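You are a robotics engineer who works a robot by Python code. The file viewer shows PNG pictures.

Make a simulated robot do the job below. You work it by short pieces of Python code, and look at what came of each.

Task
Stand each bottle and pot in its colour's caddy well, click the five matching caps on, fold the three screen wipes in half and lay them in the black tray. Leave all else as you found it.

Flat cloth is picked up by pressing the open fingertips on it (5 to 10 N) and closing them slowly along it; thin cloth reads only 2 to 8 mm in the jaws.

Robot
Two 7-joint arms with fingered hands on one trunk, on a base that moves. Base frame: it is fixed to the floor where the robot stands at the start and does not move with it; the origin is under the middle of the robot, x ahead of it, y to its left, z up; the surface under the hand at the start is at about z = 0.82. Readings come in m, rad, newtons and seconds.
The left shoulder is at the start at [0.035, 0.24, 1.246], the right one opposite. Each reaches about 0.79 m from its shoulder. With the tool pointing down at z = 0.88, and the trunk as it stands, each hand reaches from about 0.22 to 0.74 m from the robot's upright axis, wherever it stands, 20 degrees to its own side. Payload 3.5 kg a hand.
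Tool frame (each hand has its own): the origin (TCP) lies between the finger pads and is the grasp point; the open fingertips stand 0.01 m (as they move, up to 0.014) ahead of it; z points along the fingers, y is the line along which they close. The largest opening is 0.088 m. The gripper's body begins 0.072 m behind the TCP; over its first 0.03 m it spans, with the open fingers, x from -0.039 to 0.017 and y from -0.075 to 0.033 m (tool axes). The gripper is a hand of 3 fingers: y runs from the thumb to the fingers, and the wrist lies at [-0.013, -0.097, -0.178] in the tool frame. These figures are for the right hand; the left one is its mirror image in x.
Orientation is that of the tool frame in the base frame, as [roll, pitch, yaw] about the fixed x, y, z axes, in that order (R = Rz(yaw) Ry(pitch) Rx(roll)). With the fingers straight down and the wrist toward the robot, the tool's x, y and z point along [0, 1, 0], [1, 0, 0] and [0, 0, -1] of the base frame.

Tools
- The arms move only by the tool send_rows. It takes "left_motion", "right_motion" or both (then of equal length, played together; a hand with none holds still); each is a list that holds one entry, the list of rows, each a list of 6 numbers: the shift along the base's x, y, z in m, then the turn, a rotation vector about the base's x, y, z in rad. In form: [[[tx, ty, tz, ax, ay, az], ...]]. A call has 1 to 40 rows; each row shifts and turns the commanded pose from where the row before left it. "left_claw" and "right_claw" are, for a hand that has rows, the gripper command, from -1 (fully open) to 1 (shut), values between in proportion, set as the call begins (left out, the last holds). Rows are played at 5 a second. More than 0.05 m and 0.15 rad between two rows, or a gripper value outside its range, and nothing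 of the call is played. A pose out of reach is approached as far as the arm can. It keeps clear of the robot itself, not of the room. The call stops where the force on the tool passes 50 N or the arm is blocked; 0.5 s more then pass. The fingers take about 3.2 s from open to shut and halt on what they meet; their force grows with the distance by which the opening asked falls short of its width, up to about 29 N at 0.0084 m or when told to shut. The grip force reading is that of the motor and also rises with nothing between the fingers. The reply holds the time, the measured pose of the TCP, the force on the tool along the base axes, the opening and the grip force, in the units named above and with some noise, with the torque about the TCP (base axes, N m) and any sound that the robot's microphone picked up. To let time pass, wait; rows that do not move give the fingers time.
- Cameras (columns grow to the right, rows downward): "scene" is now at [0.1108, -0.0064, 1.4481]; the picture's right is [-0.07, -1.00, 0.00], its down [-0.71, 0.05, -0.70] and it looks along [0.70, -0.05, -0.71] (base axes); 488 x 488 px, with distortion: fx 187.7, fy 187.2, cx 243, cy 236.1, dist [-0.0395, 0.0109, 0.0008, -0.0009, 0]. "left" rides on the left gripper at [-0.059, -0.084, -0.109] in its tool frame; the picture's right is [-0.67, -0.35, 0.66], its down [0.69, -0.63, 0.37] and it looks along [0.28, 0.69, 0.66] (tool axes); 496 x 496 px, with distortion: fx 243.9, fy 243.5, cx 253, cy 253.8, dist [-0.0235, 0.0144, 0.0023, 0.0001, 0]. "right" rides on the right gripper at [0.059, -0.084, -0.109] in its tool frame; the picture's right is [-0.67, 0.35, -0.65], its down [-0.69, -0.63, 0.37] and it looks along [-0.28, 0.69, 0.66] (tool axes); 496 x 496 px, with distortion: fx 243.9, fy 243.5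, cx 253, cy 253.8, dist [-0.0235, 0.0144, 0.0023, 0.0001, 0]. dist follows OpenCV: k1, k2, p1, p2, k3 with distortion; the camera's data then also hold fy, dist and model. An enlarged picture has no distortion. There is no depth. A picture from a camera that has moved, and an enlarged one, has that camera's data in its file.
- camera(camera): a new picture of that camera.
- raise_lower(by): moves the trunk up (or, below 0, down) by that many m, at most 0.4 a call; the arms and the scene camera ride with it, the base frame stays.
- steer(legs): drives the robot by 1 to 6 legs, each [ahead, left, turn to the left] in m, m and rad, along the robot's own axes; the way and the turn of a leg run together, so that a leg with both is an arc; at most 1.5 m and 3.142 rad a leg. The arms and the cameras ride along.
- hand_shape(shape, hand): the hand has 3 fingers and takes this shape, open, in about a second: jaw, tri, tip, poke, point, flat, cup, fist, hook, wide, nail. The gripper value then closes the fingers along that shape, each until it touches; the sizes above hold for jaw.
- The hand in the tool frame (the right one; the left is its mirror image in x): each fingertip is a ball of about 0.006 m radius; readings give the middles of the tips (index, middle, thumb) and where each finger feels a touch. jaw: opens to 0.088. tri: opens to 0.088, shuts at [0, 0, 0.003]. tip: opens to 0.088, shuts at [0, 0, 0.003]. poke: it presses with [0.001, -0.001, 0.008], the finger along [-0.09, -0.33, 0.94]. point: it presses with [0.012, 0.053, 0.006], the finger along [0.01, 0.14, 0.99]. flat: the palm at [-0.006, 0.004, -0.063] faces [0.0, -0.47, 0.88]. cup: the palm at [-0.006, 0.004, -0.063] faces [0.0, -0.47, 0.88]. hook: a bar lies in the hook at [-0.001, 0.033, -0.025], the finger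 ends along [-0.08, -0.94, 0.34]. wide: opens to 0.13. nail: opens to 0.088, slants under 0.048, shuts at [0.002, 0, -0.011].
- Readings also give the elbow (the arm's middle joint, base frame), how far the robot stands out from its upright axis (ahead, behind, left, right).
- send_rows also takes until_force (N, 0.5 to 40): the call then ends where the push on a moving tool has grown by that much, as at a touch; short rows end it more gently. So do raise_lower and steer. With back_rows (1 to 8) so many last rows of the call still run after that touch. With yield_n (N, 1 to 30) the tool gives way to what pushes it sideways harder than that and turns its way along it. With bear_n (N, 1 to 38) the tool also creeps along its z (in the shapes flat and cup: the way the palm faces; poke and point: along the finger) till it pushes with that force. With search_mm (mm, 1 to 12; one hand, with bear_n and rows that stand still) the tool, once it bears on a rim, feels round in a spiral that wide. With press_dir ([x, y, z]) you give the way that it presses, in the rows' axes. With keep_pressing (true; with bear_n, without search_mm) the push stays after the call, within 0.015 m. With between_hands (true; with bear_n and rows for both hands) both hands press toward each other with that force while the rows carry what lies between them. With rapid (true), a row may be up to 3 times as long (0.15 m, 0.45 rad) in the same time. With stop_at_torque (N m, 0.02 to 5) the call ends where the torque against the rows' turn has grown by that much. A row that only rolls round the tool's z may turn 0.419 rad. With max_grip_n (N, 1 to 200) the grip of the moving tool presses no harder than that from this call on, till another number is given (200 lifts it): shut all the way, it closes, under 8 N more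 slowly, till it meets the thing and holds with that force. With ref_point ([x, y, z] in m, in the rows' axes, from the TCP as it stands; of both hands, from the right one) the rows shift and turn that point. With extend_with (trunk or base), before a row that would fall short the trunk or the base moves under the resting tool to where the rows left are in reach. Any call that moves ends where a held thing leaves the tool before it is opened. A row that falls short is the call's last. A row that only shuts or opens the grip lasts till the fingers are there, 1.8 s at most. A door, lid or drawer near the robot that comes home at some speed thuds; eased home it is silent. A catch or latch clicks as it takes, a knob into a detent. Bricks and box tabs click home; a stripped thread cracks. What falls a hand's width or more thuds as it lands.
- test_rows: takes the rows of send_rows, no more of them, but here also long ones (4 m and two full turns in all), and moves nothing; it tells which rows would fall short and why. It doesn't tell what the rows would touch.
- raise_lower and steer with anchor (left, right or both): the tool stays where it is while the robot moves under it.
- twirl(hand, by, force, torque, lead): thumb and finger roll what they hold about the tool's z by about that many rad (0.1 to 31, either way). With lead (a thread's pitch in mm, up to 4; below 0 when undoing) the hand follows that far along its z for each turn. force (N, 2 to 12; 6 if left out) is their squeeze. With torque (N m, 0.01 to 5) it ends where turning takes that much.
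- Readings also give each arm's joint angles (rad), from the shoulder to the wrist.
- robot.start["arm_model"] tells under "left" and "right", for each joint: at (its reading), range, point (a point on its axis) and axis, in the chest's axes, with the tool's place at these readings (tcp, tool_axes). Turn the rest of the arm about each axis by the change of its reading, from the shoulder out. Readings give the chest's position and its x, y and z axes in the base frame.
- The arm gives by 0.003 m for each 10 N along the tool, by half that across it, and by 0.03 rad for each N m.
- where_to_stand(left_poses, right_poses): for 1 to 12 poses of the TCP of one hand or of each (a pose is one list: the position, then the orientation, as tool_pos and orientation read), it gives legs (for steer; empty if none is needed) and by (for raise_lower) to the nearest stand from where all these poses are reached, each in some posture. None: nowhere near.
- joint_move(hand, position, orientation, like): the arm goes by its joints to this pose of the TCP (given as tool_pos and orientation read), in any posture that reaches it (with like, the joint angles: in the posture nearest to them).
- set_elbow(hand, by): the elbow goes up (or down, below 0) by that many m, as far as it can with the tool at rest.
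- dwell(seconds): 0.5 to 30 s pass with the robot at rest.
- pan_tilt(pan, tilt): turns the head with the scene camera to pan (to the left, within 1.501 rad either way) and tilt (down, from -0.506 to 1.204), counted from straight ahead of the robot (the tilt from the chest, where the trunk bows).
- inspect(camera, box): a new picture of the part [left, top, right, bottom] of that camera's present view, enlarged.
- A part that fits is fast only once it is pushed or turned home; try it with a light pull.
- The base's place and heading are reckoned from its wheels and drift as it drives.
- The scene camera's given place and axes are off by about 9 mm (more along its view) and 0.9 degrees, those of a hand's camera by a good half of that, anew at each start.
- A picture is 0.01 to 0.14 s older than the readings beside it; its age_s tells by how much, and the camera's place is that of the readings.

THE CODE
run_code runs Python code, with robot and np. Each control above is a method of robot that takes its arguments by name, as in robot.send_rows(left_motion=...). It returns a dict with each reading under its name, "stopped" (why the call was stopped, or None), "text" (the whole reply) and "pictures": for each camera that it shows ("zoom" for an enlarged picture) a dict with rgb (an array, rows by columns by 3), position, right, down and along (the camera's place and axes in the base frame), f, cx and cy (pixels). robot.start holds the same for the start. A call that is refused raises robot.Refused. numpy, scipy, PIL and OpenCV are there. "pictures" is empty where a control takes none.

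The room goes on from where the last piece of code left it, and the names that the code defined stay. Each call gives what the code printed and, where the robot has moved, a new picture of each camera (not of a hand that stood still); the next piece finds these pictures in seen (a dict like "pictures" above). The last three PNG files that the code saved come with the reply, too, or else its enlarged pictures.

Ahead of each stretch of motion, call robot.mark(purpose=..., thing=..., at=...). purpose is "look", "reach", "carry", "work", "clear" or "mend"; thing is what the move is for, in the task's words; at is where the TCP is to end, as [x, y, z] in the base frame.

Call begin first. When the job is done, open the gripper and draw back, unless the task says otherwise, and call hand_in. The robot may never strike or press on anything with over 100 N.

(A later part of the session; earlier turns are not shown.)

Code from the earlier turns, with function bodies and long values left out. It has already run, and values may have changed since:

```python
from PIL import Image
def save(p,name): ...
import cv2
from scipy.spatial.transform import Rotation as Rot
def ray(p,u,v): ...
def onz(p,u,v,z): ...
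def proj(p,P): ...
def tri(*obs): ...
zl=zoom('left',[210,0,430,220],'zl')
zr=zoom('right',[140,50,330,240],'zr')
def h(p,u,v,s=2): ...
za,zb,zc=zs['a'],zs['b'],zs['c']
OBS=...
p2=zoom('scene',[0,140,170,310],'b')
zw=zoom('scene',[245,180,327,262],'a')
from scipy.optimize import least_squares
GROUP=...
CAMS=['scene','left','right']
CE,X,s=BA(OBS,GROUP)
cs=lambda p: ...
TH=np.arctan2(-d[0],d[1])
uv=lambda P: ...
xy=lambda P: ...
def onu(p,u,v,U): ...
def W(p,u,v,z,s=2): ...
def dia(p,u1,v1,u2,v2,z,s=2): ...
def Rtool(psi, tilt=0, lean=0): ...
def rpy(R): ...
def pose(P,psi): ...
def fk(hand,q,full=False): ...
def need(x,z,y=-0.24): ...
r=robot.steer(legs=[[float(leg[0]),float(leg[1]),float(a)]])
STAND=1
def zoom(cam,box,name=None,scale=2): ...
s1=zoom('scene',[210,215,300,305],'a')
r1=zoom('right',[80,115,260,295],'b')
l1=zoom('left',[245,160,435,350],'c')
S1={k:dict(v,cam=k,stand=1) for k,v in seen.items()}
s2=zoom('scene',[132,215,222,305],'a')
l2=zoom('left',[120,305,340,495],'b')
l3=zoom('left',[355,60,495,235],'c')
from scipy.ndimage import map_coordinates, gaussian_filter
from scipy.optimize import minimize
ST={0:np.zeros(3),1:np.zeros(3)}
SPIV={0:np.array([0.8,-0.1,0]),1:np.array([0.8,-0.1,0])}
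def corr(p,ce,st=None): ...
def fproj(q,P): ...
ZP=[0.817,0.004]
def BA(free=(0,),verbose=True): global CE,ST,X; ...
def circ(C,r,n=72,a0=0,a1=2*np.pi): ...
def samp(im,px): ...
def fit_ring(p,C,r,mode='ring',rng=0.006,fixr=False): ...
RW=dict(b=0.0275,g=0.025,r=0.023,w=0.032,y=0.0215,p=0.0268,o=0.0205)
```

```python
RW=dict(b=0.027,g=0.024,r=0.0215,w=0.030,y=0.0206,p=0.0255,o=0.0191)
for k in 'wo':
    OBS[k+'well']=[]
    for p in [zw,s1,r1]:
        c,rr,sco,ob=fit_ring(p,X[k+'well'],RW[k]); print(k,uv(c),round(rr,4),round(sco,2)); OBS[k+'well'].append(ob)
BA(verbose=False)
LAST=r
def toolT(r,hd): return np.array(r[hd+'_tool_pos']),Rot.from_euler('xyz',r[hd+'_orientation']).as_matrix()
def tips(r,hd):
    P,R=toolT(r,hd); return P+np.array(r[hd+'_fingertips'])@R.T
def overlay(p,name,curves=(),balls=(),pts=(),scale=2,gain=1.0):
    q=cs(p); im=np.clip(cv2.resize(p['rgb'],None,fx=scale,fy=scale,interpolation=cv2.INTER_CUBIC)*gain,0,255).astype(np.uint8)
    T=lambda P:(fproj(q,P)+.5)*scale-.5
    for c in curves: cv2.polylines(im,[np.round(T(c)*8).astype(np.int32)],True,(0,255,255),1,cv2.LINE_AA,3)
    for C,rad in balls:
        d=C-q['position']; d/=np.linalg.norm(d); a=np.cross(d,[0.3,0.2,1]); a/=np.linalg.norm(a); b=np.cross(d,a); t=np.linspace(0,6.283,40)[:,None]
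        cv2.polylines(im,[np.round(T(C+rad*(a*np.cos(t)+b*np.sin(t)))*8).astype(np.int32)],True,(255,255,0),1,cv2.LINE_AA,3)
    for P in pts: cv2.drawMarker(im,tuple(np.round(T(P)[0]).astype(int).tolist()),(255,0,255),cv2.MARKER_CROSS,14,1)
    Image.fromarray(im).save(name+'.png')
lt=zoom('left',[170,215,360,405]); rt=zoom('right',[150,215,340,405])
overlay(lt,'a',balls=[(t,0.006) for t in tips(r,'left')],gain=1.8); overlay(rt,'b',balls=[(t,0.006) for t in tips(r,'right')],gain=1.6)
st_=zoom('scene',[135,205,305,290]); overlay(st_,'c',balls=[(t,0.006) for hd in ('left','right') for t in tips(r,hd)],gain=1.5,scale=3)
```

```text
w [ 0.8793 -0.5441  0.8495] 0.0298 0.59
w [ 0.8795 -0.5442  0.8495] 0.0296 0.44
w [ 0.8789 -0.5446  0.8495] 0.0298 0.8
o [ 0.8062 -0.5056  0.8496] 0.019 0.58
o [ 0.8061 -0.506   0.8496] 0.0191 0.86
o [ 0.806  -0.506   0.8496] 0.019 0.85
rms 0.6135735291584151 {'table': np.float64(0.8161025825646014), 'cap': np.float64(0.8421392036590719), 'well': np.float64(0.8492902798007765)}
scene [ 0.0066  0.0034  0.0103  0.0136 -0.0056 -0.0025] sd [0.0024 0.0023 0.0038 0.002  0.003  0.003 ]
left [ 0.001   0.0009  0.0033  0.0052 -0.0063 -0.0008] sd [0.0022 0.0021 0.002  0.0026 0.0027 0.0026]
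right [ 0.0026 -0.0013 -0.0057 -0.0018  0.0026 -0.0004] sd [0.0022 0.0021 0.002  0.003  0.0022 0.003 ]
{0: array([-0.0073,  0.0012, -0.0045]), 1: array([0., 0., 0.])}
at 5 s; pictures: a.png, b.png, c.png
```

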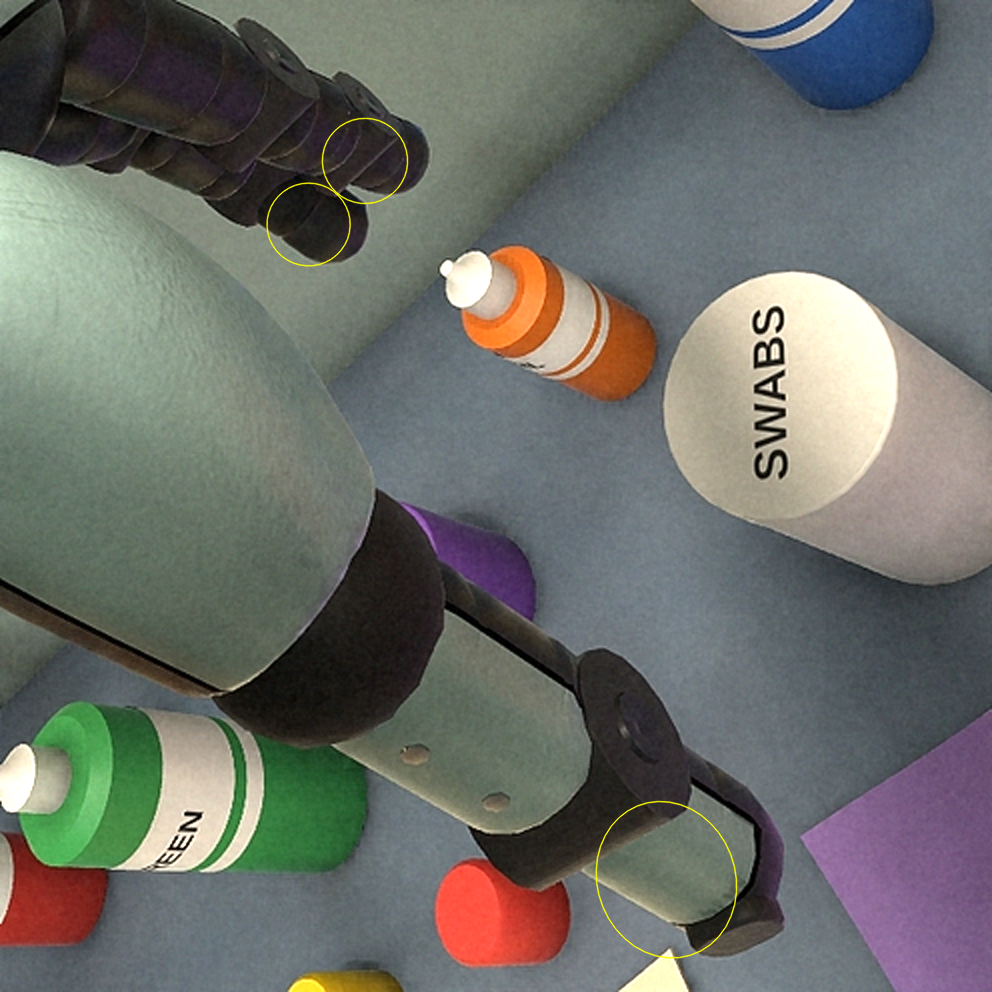

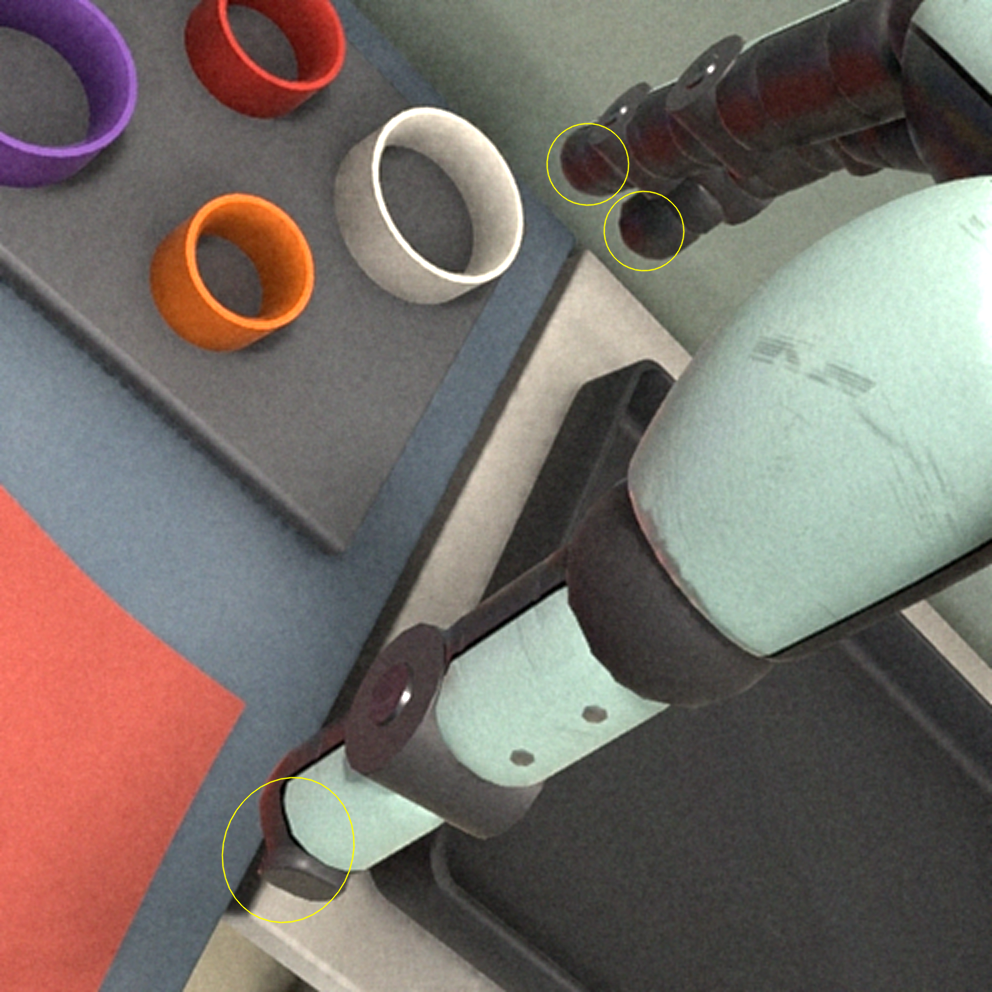

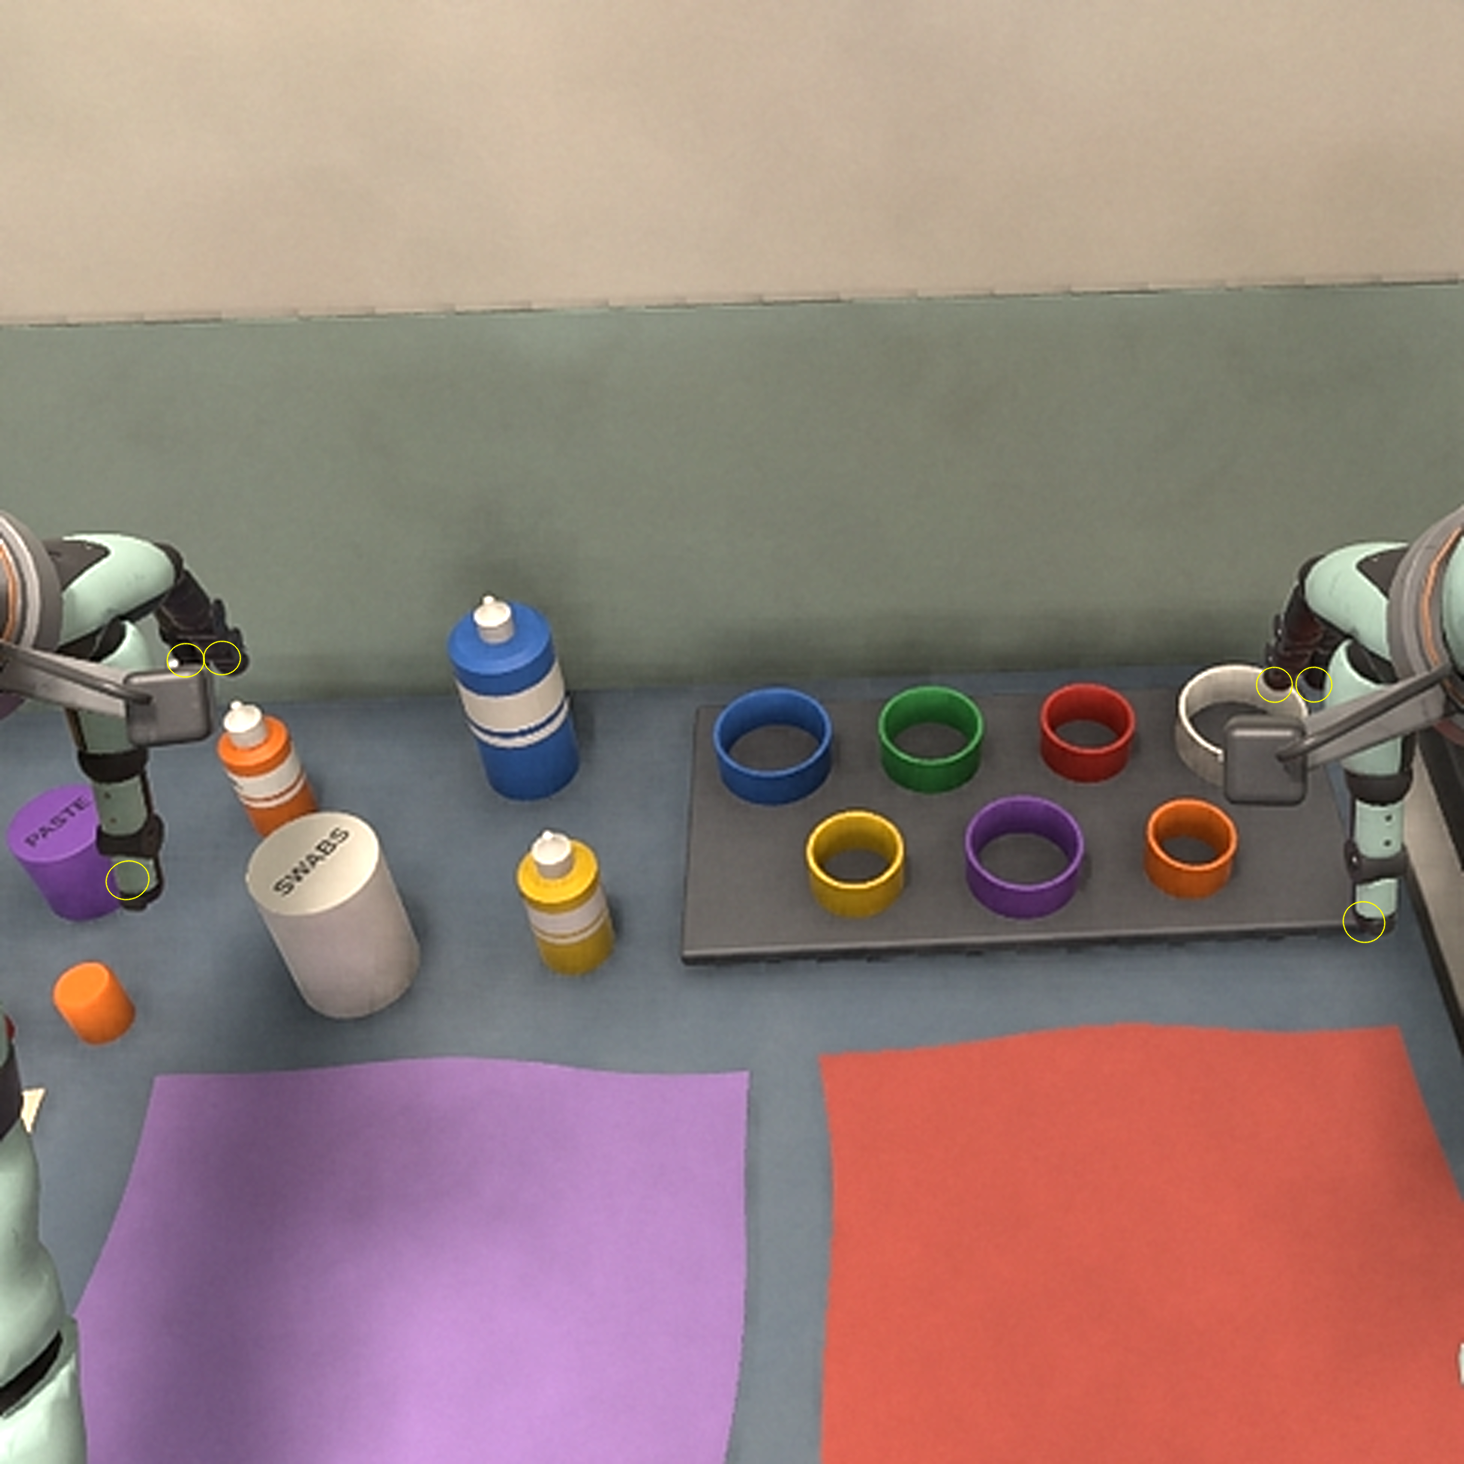

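```python
TL,TR=toolT(r,'left'),toolT(r,'right')
def hl(ob,off=(0,0,0)): return (*ob,'left',*TL,np.array(off,float))
def hr(ob,off=(0,0,0)): return (*ob,'right',*TR,np.array(off,float))
HOBS={'idx':[hl(h(lt,391,157)),hr(h(rt,595,162)),hl(h(st_,230,657,3)),hr(h(st_,1279,676,3))],
'mid':[hl(h(lt,332,227),(0,0.00025,-0.0002)),hr(h(rt,654,226),(0,-0.00025,0.0002))],
'riv1':[hl(h(lt,414,755),(0,0.0003,0)),hr(h(rt,595,714),(0,-0.0003,0)),hl(h(s2,170,432),(0,0.0003,0)),hr(h(s1,933,461),(0,-0.0003,0))],
'riv2':[hl(h(lt,496,802),(0,0.0004,0)),hr(h(rt,522,758),(0,-0.0004,0)),hl(h(s2,176,462),(0,0.0004,0)),hr(h(s1,932,492),(0,-0.0004,0))],
'hub':[hl(h(lt,636,728),(0,0.0004,0)),hr(h(rt,393,695),(0,-0.0004,0)),hl(h(s2,226,486),(0,0.0004,0)),hr(h(s1,889,521),(0,-0.0004,0))],
'pip':[hl(h(lt,279,59)),hr(h(rt,703,73))]}
HP={'idx':((0.0049,0.0493,0.002),0.0008),'mid':((-0.0088,0.0499,0.0033),0.0008),'riv1':((0,-0.055,-0.03),0.02),'riv2':((0,-0.055,-0.02),0.02),'hub':((0.008,-0.05,-0.012),0.02),'pip':((0.015,0.045,-0.03),0.02)}
HX={k:np.array(v[0],float) for k,v in HP.items()}
MIR={'left':np.array([-1,1,1.]),'right':np.ones(3)}
def BA(free=(0,),verbose=True):
    global CE,X,ST,HX
    names=list(OBS); gs=list(GROUP); nf=len(free); hn=list(HOBS)
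    X0=[X[n] if n in X else tri(*[(cs(p),u,v) for p,u,v in OBS[n]])[0] if len(OBS[n])>1 else onz(cs(OBS[n][0][0]),*OBS[n][0][1:],0.83) for n in names]
    x0=np.r_[np.concatenate([CE[c] for c in CAMS]),np.ravel([ST[k] for k in free]),np.ravel(X0),np.ravel([HX[k] for k in hn]),[np.mean([X0[names.index(n)][2] for n in GROUP[g]]) for g in gs]]
    pics={}
    for i,n in enumerate(names):
        for p,u,v in OBS[n]: pics.setdefault(id(p),[p,[],[]]); pics[id(p)][1].append(i); pics[id(p)][2].append((u,v))
    o=18+3*nf; o2=o+3*len(names)
    def un(x):
        ce={c:x[6*i:6*i+6] for i,c in enumerate(CAMS)}; st=dict(ST); st.update({k:x[18+3*i:21+3*i] for i,k in enumerate(free)})
        return ce,st,x[o:o2].reshape(-1,3),dict(zip(hn,x[o2:o2+3*len(hn)].reshape(-1,3))),dict(zip(gs,x[-len(gs):]))
    rob=lambda e:np.sign(e)*np.sqrt(8*(np.sqrt(1+e*e/4)-1))
    def hres(ce,hx):
        out={};cache={}
        for k in hn:
            out[k]=[]
            for p,u,v,hd,P,R,off in HOBS[k]:
                if id(p) not in cache: cache[id(p)]=corr(p,ce,{p['stand']:np.zeros(3)})
                q=cache[id(p)]; Wp=P+R@(hx[k]*MIR[hd]+off); d=np.linalg.norm(Wp-q['position'])
                out[k].append((fproj(q,Wp)[0]-[u,v])/np.hypot(0.7,p['f']*(0.0006 if p['cam']=='scene' else 0.0003)/d))
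        return out
    def f(x):
        ce,st,XX,hx,gz=un(x)
        r=[ce['scene'][:3]/[0.005,0.005,0.01],ce['scene'][3:]/0.01,ce['left'][:3]/[0.003,0.003,0.005],ce['left'][3:]/0.006,ce['right'][:3]/[0.003,0.003,0.005],ce['right'][3:]/0.006]
        r+=[st[k]/0.03 for k in free]
        for p,ii,px in pics.values():
            q=corr(p,ce,st); dist=np.linalg.norm(XX[ii]-q['position'],axis=1)
            sig=np.hypot(0.6,p['f']*0.0004/dist)[:,None]
            r.append(rob(((fproj(q,XX[ii])-px)/sig).ravel()))
        for k,v in hres(ce,hx).items(): r.append(rob(np.ravel(v))); r.append((hx[k]-HP[k][0])/HP[k][1])
        for g in gs: r.append(np.array([XX[names.index(n)][2]-gz[g] for n in GROUP[g]])/0.0006)
        r.append([(gz['table']-ZP[0])/ZP[1]])
        return np.concatenate(r)
    s=least_squares(f,x0,x_scale=0.01,max_nfev=12)
    CE,ST,XX,HX,gz=un(s.x); X.update(dict(zip(names,XX)))
    sd=np.sqrt(np.diag(np.linalg.pinv(s.jac.T@s.jac)))
    print('rms',np.sqrt(np.mean(s.fun**2)),gz); [print(c,CE[c],'sd',sd[6*i:6*i+6]) for i,c in enumerate(CAMS)]; print(ST)
    if verbose:
        for i,n in enumerate(names): print(n,uv(X[n]),'sd',sd[o+3*i:o+3*i+3].round(4),[float(np.round(np.linalg.norm(fproj(cs(p),X[n])[0]-[u,v]),1)) for p,u,v in OBS[n]])
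        for k,v in hres(CE,HX).items(): print(k,HX[k],np.round(v,1).tolist())
BA()
```

```text
rms 0.6131142742264571 {'table': np.float64(0.8168031304127483), 'cap': np.float64(0.8431020318121684), 'well': np.float64(0.8496325843517877)}
scene [0.0001 0.0053 0.0071 0.0152 0.002  0.0073] sd [0.001  0.0011 0.0018 0.0015 0.0016 0.001 ]
left [-0.0027  0.0024  0.004   0.0124 -0.0032  0.0079] sd [0.0006 0.0006 0.002  0.0013 0.002  0.0011]
right [ 0.0002 -0.0021 -0.0094 -0.0079  0.0057  0.0088] sd [0.0006 0.0007 0.0019 0.0019 0.0014 0.0011]
{0: array([-0.0057,  0.0051, -0.0046]), 1: array([0., 0., 0.])}
blue_tip [ 0.8962 -0.1924  0.9315] sd [0.0025 0.0012 0.0021] [0.2, 0.2, 0.6, 0.3, 0.5]
yellow_tip [ 0.7877 -0.2232  0.896 ] sd [0.002  0.0009 0.0023] [0.3, 0.6, 0.9, 0.7, 0.4, 0.3, 0.3]
orange_tip [ 0.8726 -0.0756  0.8961] sd [0.0023 0.0017 0.0023] [0.3, 0.4, 0.4, 0.3, 0.3, 0.4]
green_tip [0.8222 0.0878 0.9368] sd [0.0019 0.0025 0.0021] [1.1, 0.3, 0.3, 0.9]
pw_fl [ 0.733  -0.0505  0.8168] sd [0.0017 0.0017 0.0026] [0.3, 0.4, 0.1, 0.1, 1.0, 0.4, 0.5, 0.5]
bw_fr [ 0.7301 -0.0053  0.817 ] sd [0.0016 0.0019 0.0026] [0.6, 0.5, 0.3, 1.6, 1.2, 0.4, 0.8, 0.6]
pw_fr [ 0.7165 -0.3015  0.817 ] sd [0.0019 0.0006 0.0027] [0.2, 1.5, 0.6, 0.3, 0.6]
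rw_fl [ 0.7233 -0.3324  0.8162] sd [0.0019 0.0005 0.0026] [0.6, 0.2, 0.4, 1.5, 1.9]
swabs_top [ 0.7813 -0.1273  0.8939] sd [0.0019 0.0013 0.0023] [0.2, 1.4, 0.8, 0.4, 1.2]
paste_top [0.8369 0.0046 0.8618] sd [0.0023 0.0021 0.0025] [0.2, 0.1, 0.1, 0.4]
ocap [ 0.763  -0.0208  0.8428] sd [0.0018 0.0019 0.0026] [0.8, 0.5, 1.3, 0.9, 0.6]
rcap [0.7567 0.0291 0.8433] sd [0.0017 0.0021 0.0025] [1.6, 0.9, 1.8, 0.5, 1.1, 0.2]
ycap [0.7599 0.0921 0.8432] sd [0.0017 0.0024 0.0025] [1.5, 0.5, 1.6, 0.8, 1.1, 0.3]
bwell [ 0.8809 -0.3142  0.8496] sd [0.0025 0.0007 0.0025] [0.3, 0.4, 0.6, 0.8, 0.3, 0.3]
ywell [ 0.8068 -0.3514  0.8494] sd [0.0022 0.0005 0.0025] [0.2, 0.4, 0.7, 0.8, 0.3]
gwell [ 0.8795 -0.3911  0.8498] sd [0.0026 0.0005 0.0025] [0.2, 0.3, 0.5, 0.6, 0.5]
bcap [0.8765 0.1515 0.8432] sd [0.0025 0.0029 0.0026] [0.6, 0.7]
bw_nl [0.4756 0.2498 0.8168] sd [0.0016 0.0029 0.0027] [0.2, 0.2]
bw_nr [ 0.4757 -0.0023  0.8168] sd [0.0015 0.0017 0.0027] [0.0]
pw_nl [ 0.4805 -0.0307  0.8166] sd [0.0014 0.0016 0.0027] [0.6, 0.5]
pw_nr [ 0.4633 -0.2808  0.8168] sd [0.0015 0.0009 0.0027] [1.0, 1.6]
rw_nl [ 0.4668 -0.3242  0.8168] sd [0.0015 0.0009 0.0027] [0.8, 0.5]
rw_nr [ 0.4627 -0.5759  0.817 ] sd [0.0016 0.0019 0.0027] [0.5, 1.1]
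bw_fl [0.7295 0.2466 0.817 ] sd [0.0016 0.0032 0.0027] [0.4, 0.2]
rwell [ 0.8783 -0.4678  0.8497] sd [0.0028 0.0006 0.0025] [0.2, 0.1, 0.2]
wwell [ 0.8766 -0.5445  0.8497] sd [0.0029 0.0009 0.0025] [0.2, 0.4, 0.4]
pwell [ 0.8049 -0.4281  0.8497] sd [0.0024 0.0005 0.0025] [0.2, 0.1, 0.3]
owell [ 0.8037 -0.505   0.8497] sd [0.0024 0.0008 0.0025] [0.1, 0.0, 0.1]
red_tip [0.8598 0.2102 0.9273] sd [0.002  0.0032 0.0023] [0.3, 0.6, 0.3]
rw_fr [ 0.7179 -0.5833  0.8168] sd [0.0022 0.0013 0.0027] [0.4, 0.6]
gcap [0.7664 0.2185 0.8431] sd [0.0017 0.0034 0.0026] [0.0]
idx [0.0051 0.0494 0.0021] [[-0.1, 0.2], [0.9, -0.4], [0.4, 2.2], [-0.4, 0.8]]
mid [-0.009   0.0498  0.0033] [[-0.8, -0.4], [-1.0, 0.3]]
riv1 [-0.0008 -0.0412 -0.0327] [[0.3, -0.2], [0.1, 0.1], [-0.7, -0.3], [-0.3, 0.2]]
riv2 [-0.0013 -0.0441 -0.0245] [[0.0, -0.3], [0.2, 0.2], [-0.3, -0.1], [-0.5, 0.6]]
hub [ 0.0045 -0.0399 -0.0091] [[0.0, -0.3], [-0.1, 0.3], [-0.1, -0.1], [0.0, -0.0]]
pip [ 0.0117  0.0418 -0.0275] [[-0.1, -0.0], [-0.1, 0.0]]
at 5 s; pictures: none, as the robot has not moved
```

```python
ZT=0.817
RB=dict(blue=0.0228,green=0.020,red=0.0175,yellow=0.0165,orange=0.015,swabs=0.026,paste=0.0215)
def bot(tip,R,zb):
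    x,y,z=tip
    return [circ((x,y,z),0.002),circ((x,y,z-0.009),0.0085),circ((x,y,z-0.022),0.0085),circ((x,y,z-0.022),R-0.003),circ((x,y,z-0.026),R),circ((x,y,zb),R)]
cv=sum([bot(X[n+'_tip'],RB[n],ZT) for n in ('blue','green','red','yellow','orange')],[])
for n in ('swabs','paste'): cv+=[circ(X[n+'_top'],RB[n]),circ([*X[n+'_top'][:2],ZT],RB[n])]
for n in 'orygb': cv+=[circ(X[n+'cap'],0.0115),circ([*X[n+'cap'][:2],ZT],0.0125)]
overlay(l1,'a',cv,gain=1.6); overlay(l2,'b',cv,gain=1.6); overlay(zr,'c',cv,gain=1.3)
```

```text
at 5 s; pictures: a.png, b.png, c.png
```

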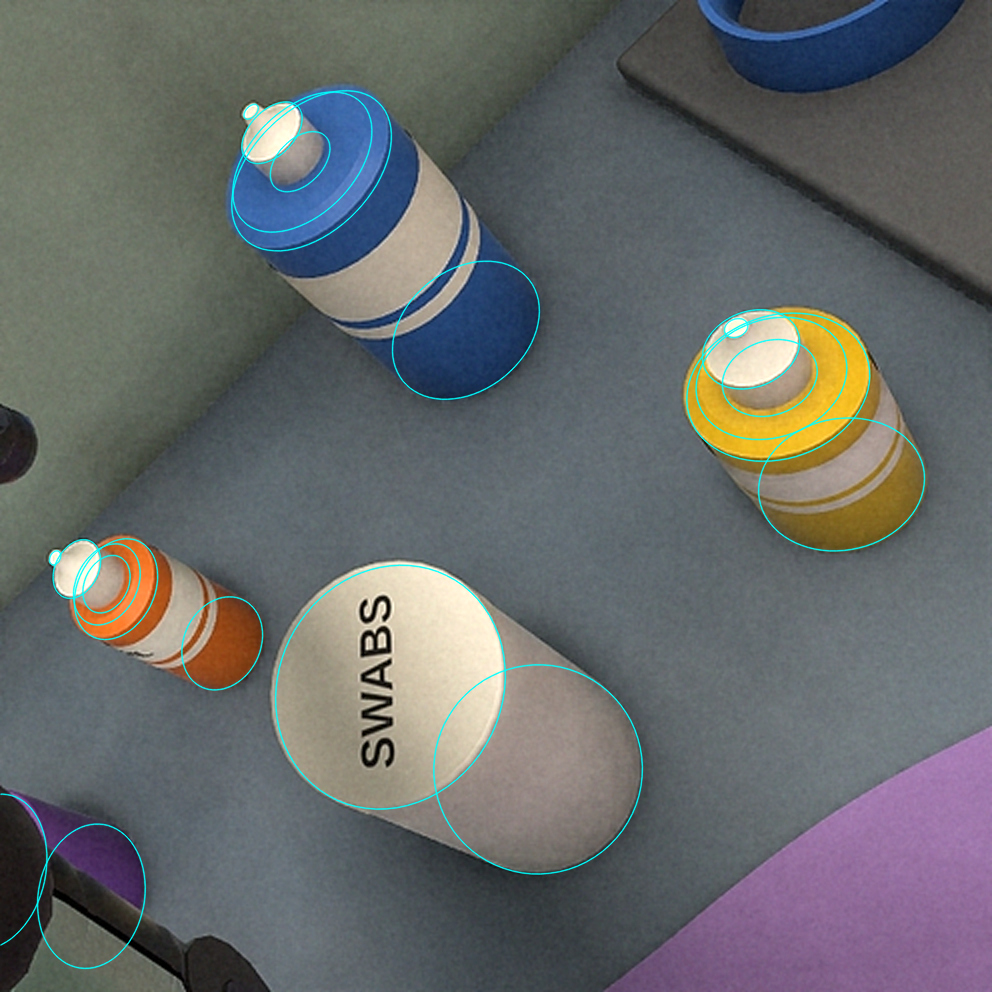

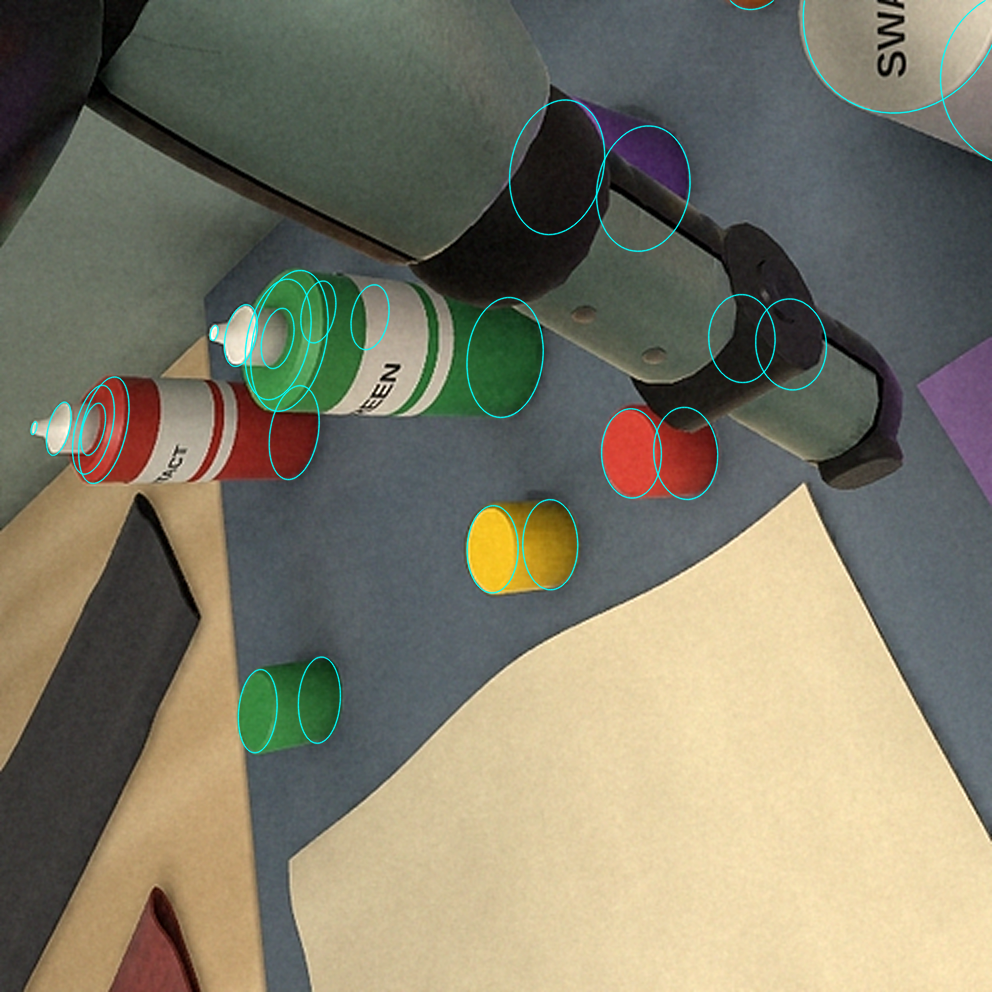

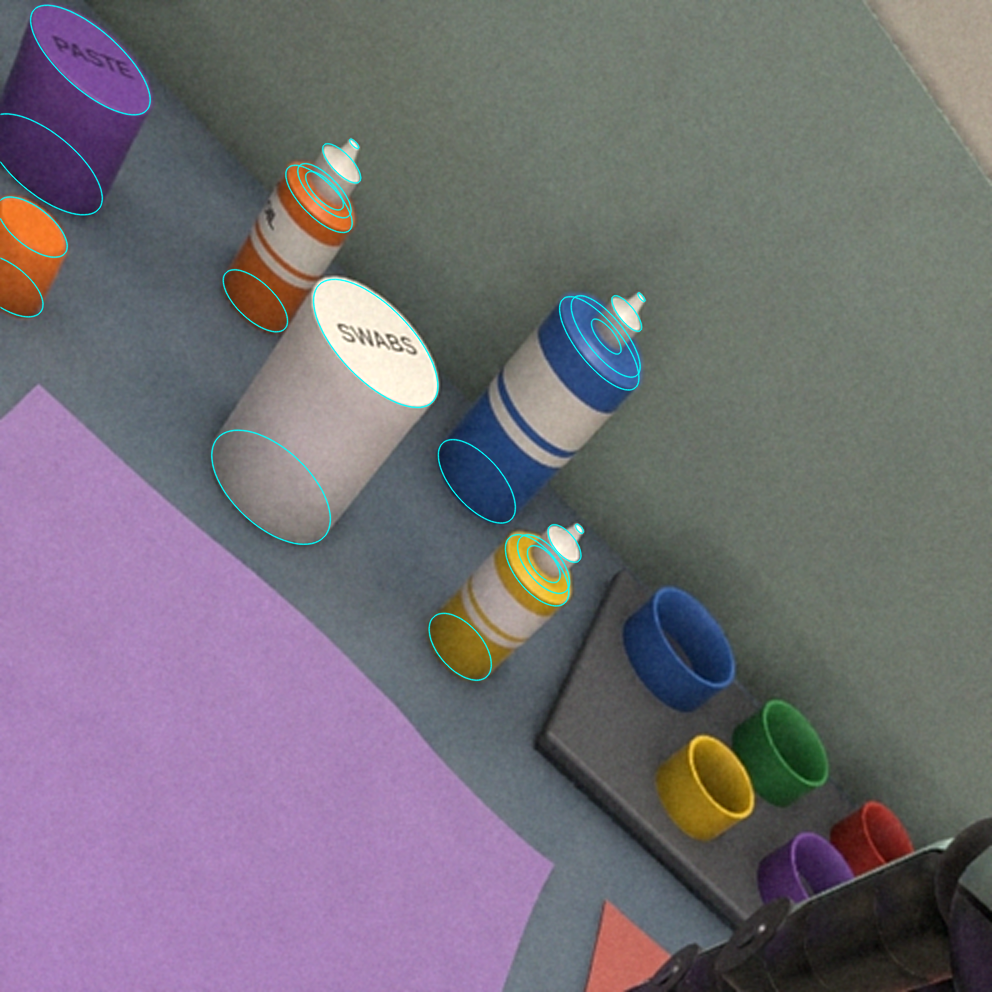

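```python
from scipy.spatial.transform import Slerp
def Ruv(psi,tilt=0,lean=0): return Rtool(psi+TH,tilt,lean)
def claw(w): return float(np.clip(1-2*w/0.088,-1,1))
def cur(hd): return toolT(LAST,hd)
def dense(hd,wps,blend=0.04,start=None):
    P0,R0=cur(hd) if start is None else start
    Ps=[P0]+[xy(w[0]) for w in wps]; Rr=[R0]
    for w in wps: Rr.append(Rr[-1] if w[1] is None else Ruv(w[1]) if np.isscalar(w[1]) else w[1])
    Q=[np.r_[P,i] for i,P in enumerate(Ps)]; out=[Q[0]]
    for i in range(1,len(Q)):
        if i<len(Q)-1:
            b=blend[i-1] if not np.isscalar(blend) else blend
            l0=np.linalg.norm(Ps[i]-Ps[i-1])+1e-9; l1_=np.linalg.norm(Ps[i+1]-Ps[i])+1e-9
            A=Q[i]+(Q[i-1]-Q[i])*min(b/l0,0.5 if i>1 else 0.8); B=Q[i]+(Q[i+1]-Q[i])*min(b/l1_,0.5 if i<len(Q)-2 else 0.8)
            p=out[-1]; out+=[p+(A-p)*t for t in np.linspace(0,1,21)[1:]]
            out+=[(1-t)**2*A+2*t*(1-t)*Q[i]+t*t*B for t in np.linspace(0,1,21)[1:]]
        else:
            p=out[-1]; out+=[p+(Q[i]-p)*t for t in np.linspace(0,1,21)[1:]]
    out=np.array(out); sl=Slerp(np.arange(len(Rr)),Rot.from_matrix(np.array(Rr)))
    return out,sl
def cost(out,sl,step,wstep):
    R=sl(np.clip(out[:,3],0,sl.times[-1])); da=(R[1:]*R[:-1].inv()).magnitude(); dp=np.linalg.norm(np.diff(out[:,:3],axis=0),axis=1)
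    return np.r_[0,np.cumsum(np.maximum(dp/step,da/wstep)+1e-9)]
def profile(n,a=2,b=3):
    v=np.array([min(1,(i+1)/(a+1),(n-i)/(b+1)) for i in range(n)]); return v
def rows_for(paths,step=0.04,wstep=0.12,blend=0.04,nmin=1,a=2,b=2):
    D={hd:dense(hd,w,blend[hd] if isinstance(blend,dict) else blend) for hd,w in paths.items()}; C={hd:cost(*D[hd],step,wstep) for hd in D}
    need=max(c[-1] for c in C.values()); n=nmin
    while profile(n,a,b).sum()<need: n+=1
    s=np.r_[0,np.cumsum(profile(n,a,b))]; s/=s[-1]; res={}
    for hd,(out,sl) in D.items():
        q=np.stack([np.interp(s*C[hd][-1],C[hd],out[:,k]) for k in range(4)],1); R=sl(np.clip(q[:,3],0,sl.times[-1]))
        res[hd+'_motion']=[np.c_[np.diff(q[:,:3],axis=0),(R[1:]*R[:-1].inv()).as_rotvec()].tolist()]
    return res
def yaw_of(R): return np.arctan2(R[1,1],R[0,1])-TH
def show(r,hands=('left','right')):
    print('t',r['t'],'stopped',r['stopped'])
    for hd in hands:
        P,R=toolT(r,hd); print(hd,'uv',uv(P),'yaw %.3f'%yaw_of(R),'zax',uv(R[:,2]).round(3),'F',uv(np.array(r[hd+'_wrist_force'])).round(1),'open',r[hd+'_opening'],'grip',r[hd+'_gripper_force'],'elbow',uv(np.array(r[hd+'_elbow'])).round(3),'q',r[hd+'_joint angles'])
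    known=('t:','left_tool','right_tool','left_ori','right_ori','left_wrist','right_wrist','left_ft','right_ft','left_open','right_open','left_grip','right_grip','left_shape','right_shape','left_fingertips','right_fingertips','left_joint','right_joint','left_elbow','right_elbow','trunk travel','robot x','stands out','chest','head pan')
    for l in r['text'].split('\n'):
        if not l.startswith(known): print('  >',l)
def do(r,hands=('left','right')):
    global LAST; LAST=r; show(r,hands); return r
def go(paths,step=0.04,wstep=0.12,blend=0.04,nmin=1,a=2,b=2,test=False,**kw):
    rows=rows_for(paths,step,wstep,blend,nmin,a,b)
    t=robot.test_rows(**rows)['text']
    if test or 'every row is in reach' not in t:
        print(len(list(rows.values())[0][0]),'rows;',t)
        if not test: raise RuntimeError('not in reach')
        return rows
    return do(robot.send_rows(**rows,**kw),list(paths))
P1={'left':[((0.85,0.205,1.06),0.45)],'right':[((0.768,-0.14,1.04),0.7)]}
go(P1,test=True);
```

```text
12 rows; every row is in reach
left fingertips at the last pose, as now bent (base frame): [[0.847, 0.364, 1.06], [0.84, 0.376, 1.059], [0.763, 0.311, 1.061]]
right fingertips at the last pose, as now bent (base frame): [[0.807, 0.026, 1.04], [0.818, 0.018, 1.039], [0.746, -0.052, 1.041]]
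at 5 s; pictures: scene
```

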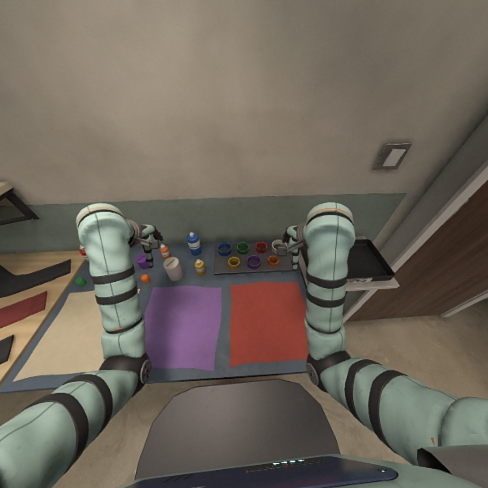

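```python
robot.mark(purpose='reach',thing='swabs pot and red bottle',at=xy((0.768,-0.14,0.94)).tolist())
go(P1,left_claw=claw(0.058),right_claw=claw(0.074))
r=do(robot.raise_lower(by=-0.1)); print(uv(np.array(r['chest position'])),r['chest axes'],r['stands out'],r['trunk travel left (down, up)'])
```

```text
t 8.4 stopped None
left uv [0.848  0.2051 1.0618] yaw 0.450 zax [-0.003  0.004 -1.   ] F [-1.2  0.1 -0.3] open 0.0604 grip 0.1 elbow [0.51  0.063 1.132] q [0.916, 0.731, 0.318, 0.997, 0.794, -1.698, 0.571]
right uv [ 0.7658 -0.1394  1.0422] yaw 0.702 zax [ 0.001 -0.003 -1.   ] F [1.  1.  0.4] open 0.0724 grip 0.0 elbow [ 0.567 -0.468  1.191] q [1.48, -0.03, -0.97, 0.965, 1.237, -1.365, 0.922]
  > left joints allow a turn about the tool's z of: [0.698, -1.047]
  > right joints allow a turn about the tool's z of: [0.698, -0.698]
t 10.2 stopped None
left uv [0.8473 0.2046 0.9638] yaw 0.449 zax [ 0.006  0.001 -1.   ] F [-1.5  0.6 -0.3] open 0.0604 grip 0.1 elbow [0.528 0.062 0.999] q [0.916, 0.71, 0.464, 1.21, 0.834, -1.876, 0.613]
right uv [ 0.7651 -0.1401  0.9435] yaw 0.702 zax [ 0.001 -0.003 -1.   ] F [-0.1  0.4  0. ] open 0.0724 grip 0.0 elbow [ 0.58  -0.461  1.034] q [1.391, -0.096, -0.703, 1.157, 1.038, -1.66, 0.977]
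[ 0.2654 -0.3445  1.1332] [[0.9732, 0.1646, -0.1603], [-0.167, 0.9859, -0.0019], [0.1577, 0.0287, 0.9871]] [0.66, 0.26, 0.59, 0.31] [-0.211, 0.243]
at 10 s; pictures: scene, right, left
```

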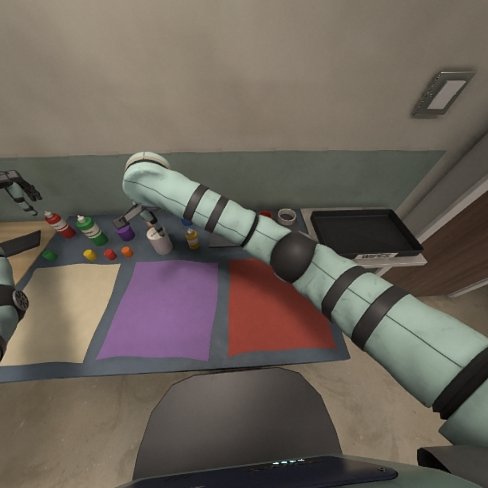

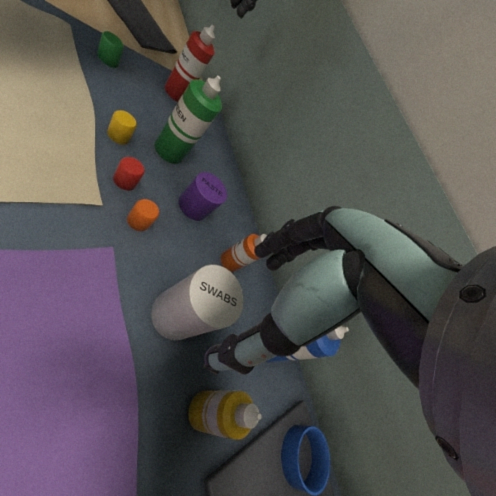

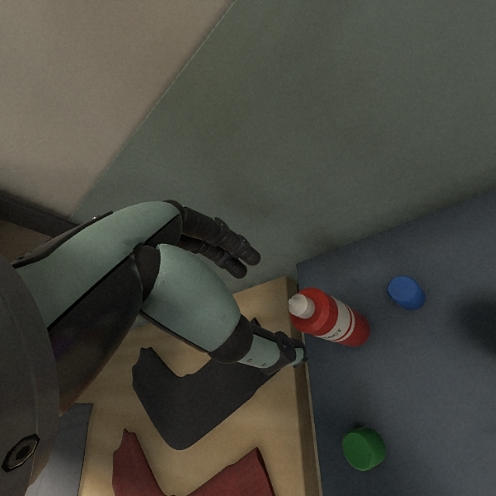

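```python
S2={k:dict(v,cam=k,stand=1) for k,v in seen.items()}
s3=zoom('scene',[160,320,320,480],'a'); r2=zoom('right',[80,15,300,235],'b'); l4=zoom('left',[260,255,480,475],'c')
for p,u,v in [(S1['scene'],240,380),(S2['scene'],240,369)]:
    o,d=ray(cs(p),u,v); print(uv(o),uv(d),[uv(onz(cs(p),u,v,z)).round(3) for z in (1.1,1.0,0.9,0.8,0.6,0.3)])
```

```text
[ 0.3604 -0.3537  1.4296] [ 0.1239  0.0033 -0.9923] [array([ 0.401, -0.353,  1.1  ]), array([ 0.414, -0.352,  1.   ]), array([ 0.426, -0.352,  0.9  ]), array([ 0.439, -0.352,  0.8  ]), array([ 0.464, -0.351,  0.6  ]), array([ 0.501, -0.35 ,  0.3  ])]
[ 0.4104 -0.3502  1.3129] [ 0.0612 -0.002  -0.9981] [array([ 0.423, -0.351,  1.1  ]), array([ 0.43 , -0.351,  1.   ]), array([ 0.436, -0.351,  0.9  ]), array([ 0.442, -0.351,  0.8  ]), array([ 0.454, -0.352,  0.6  ]), array([ 0.473, -0.352,  0.3  ])]
at 10 s; pictures: a.png, b.png, c.png
```

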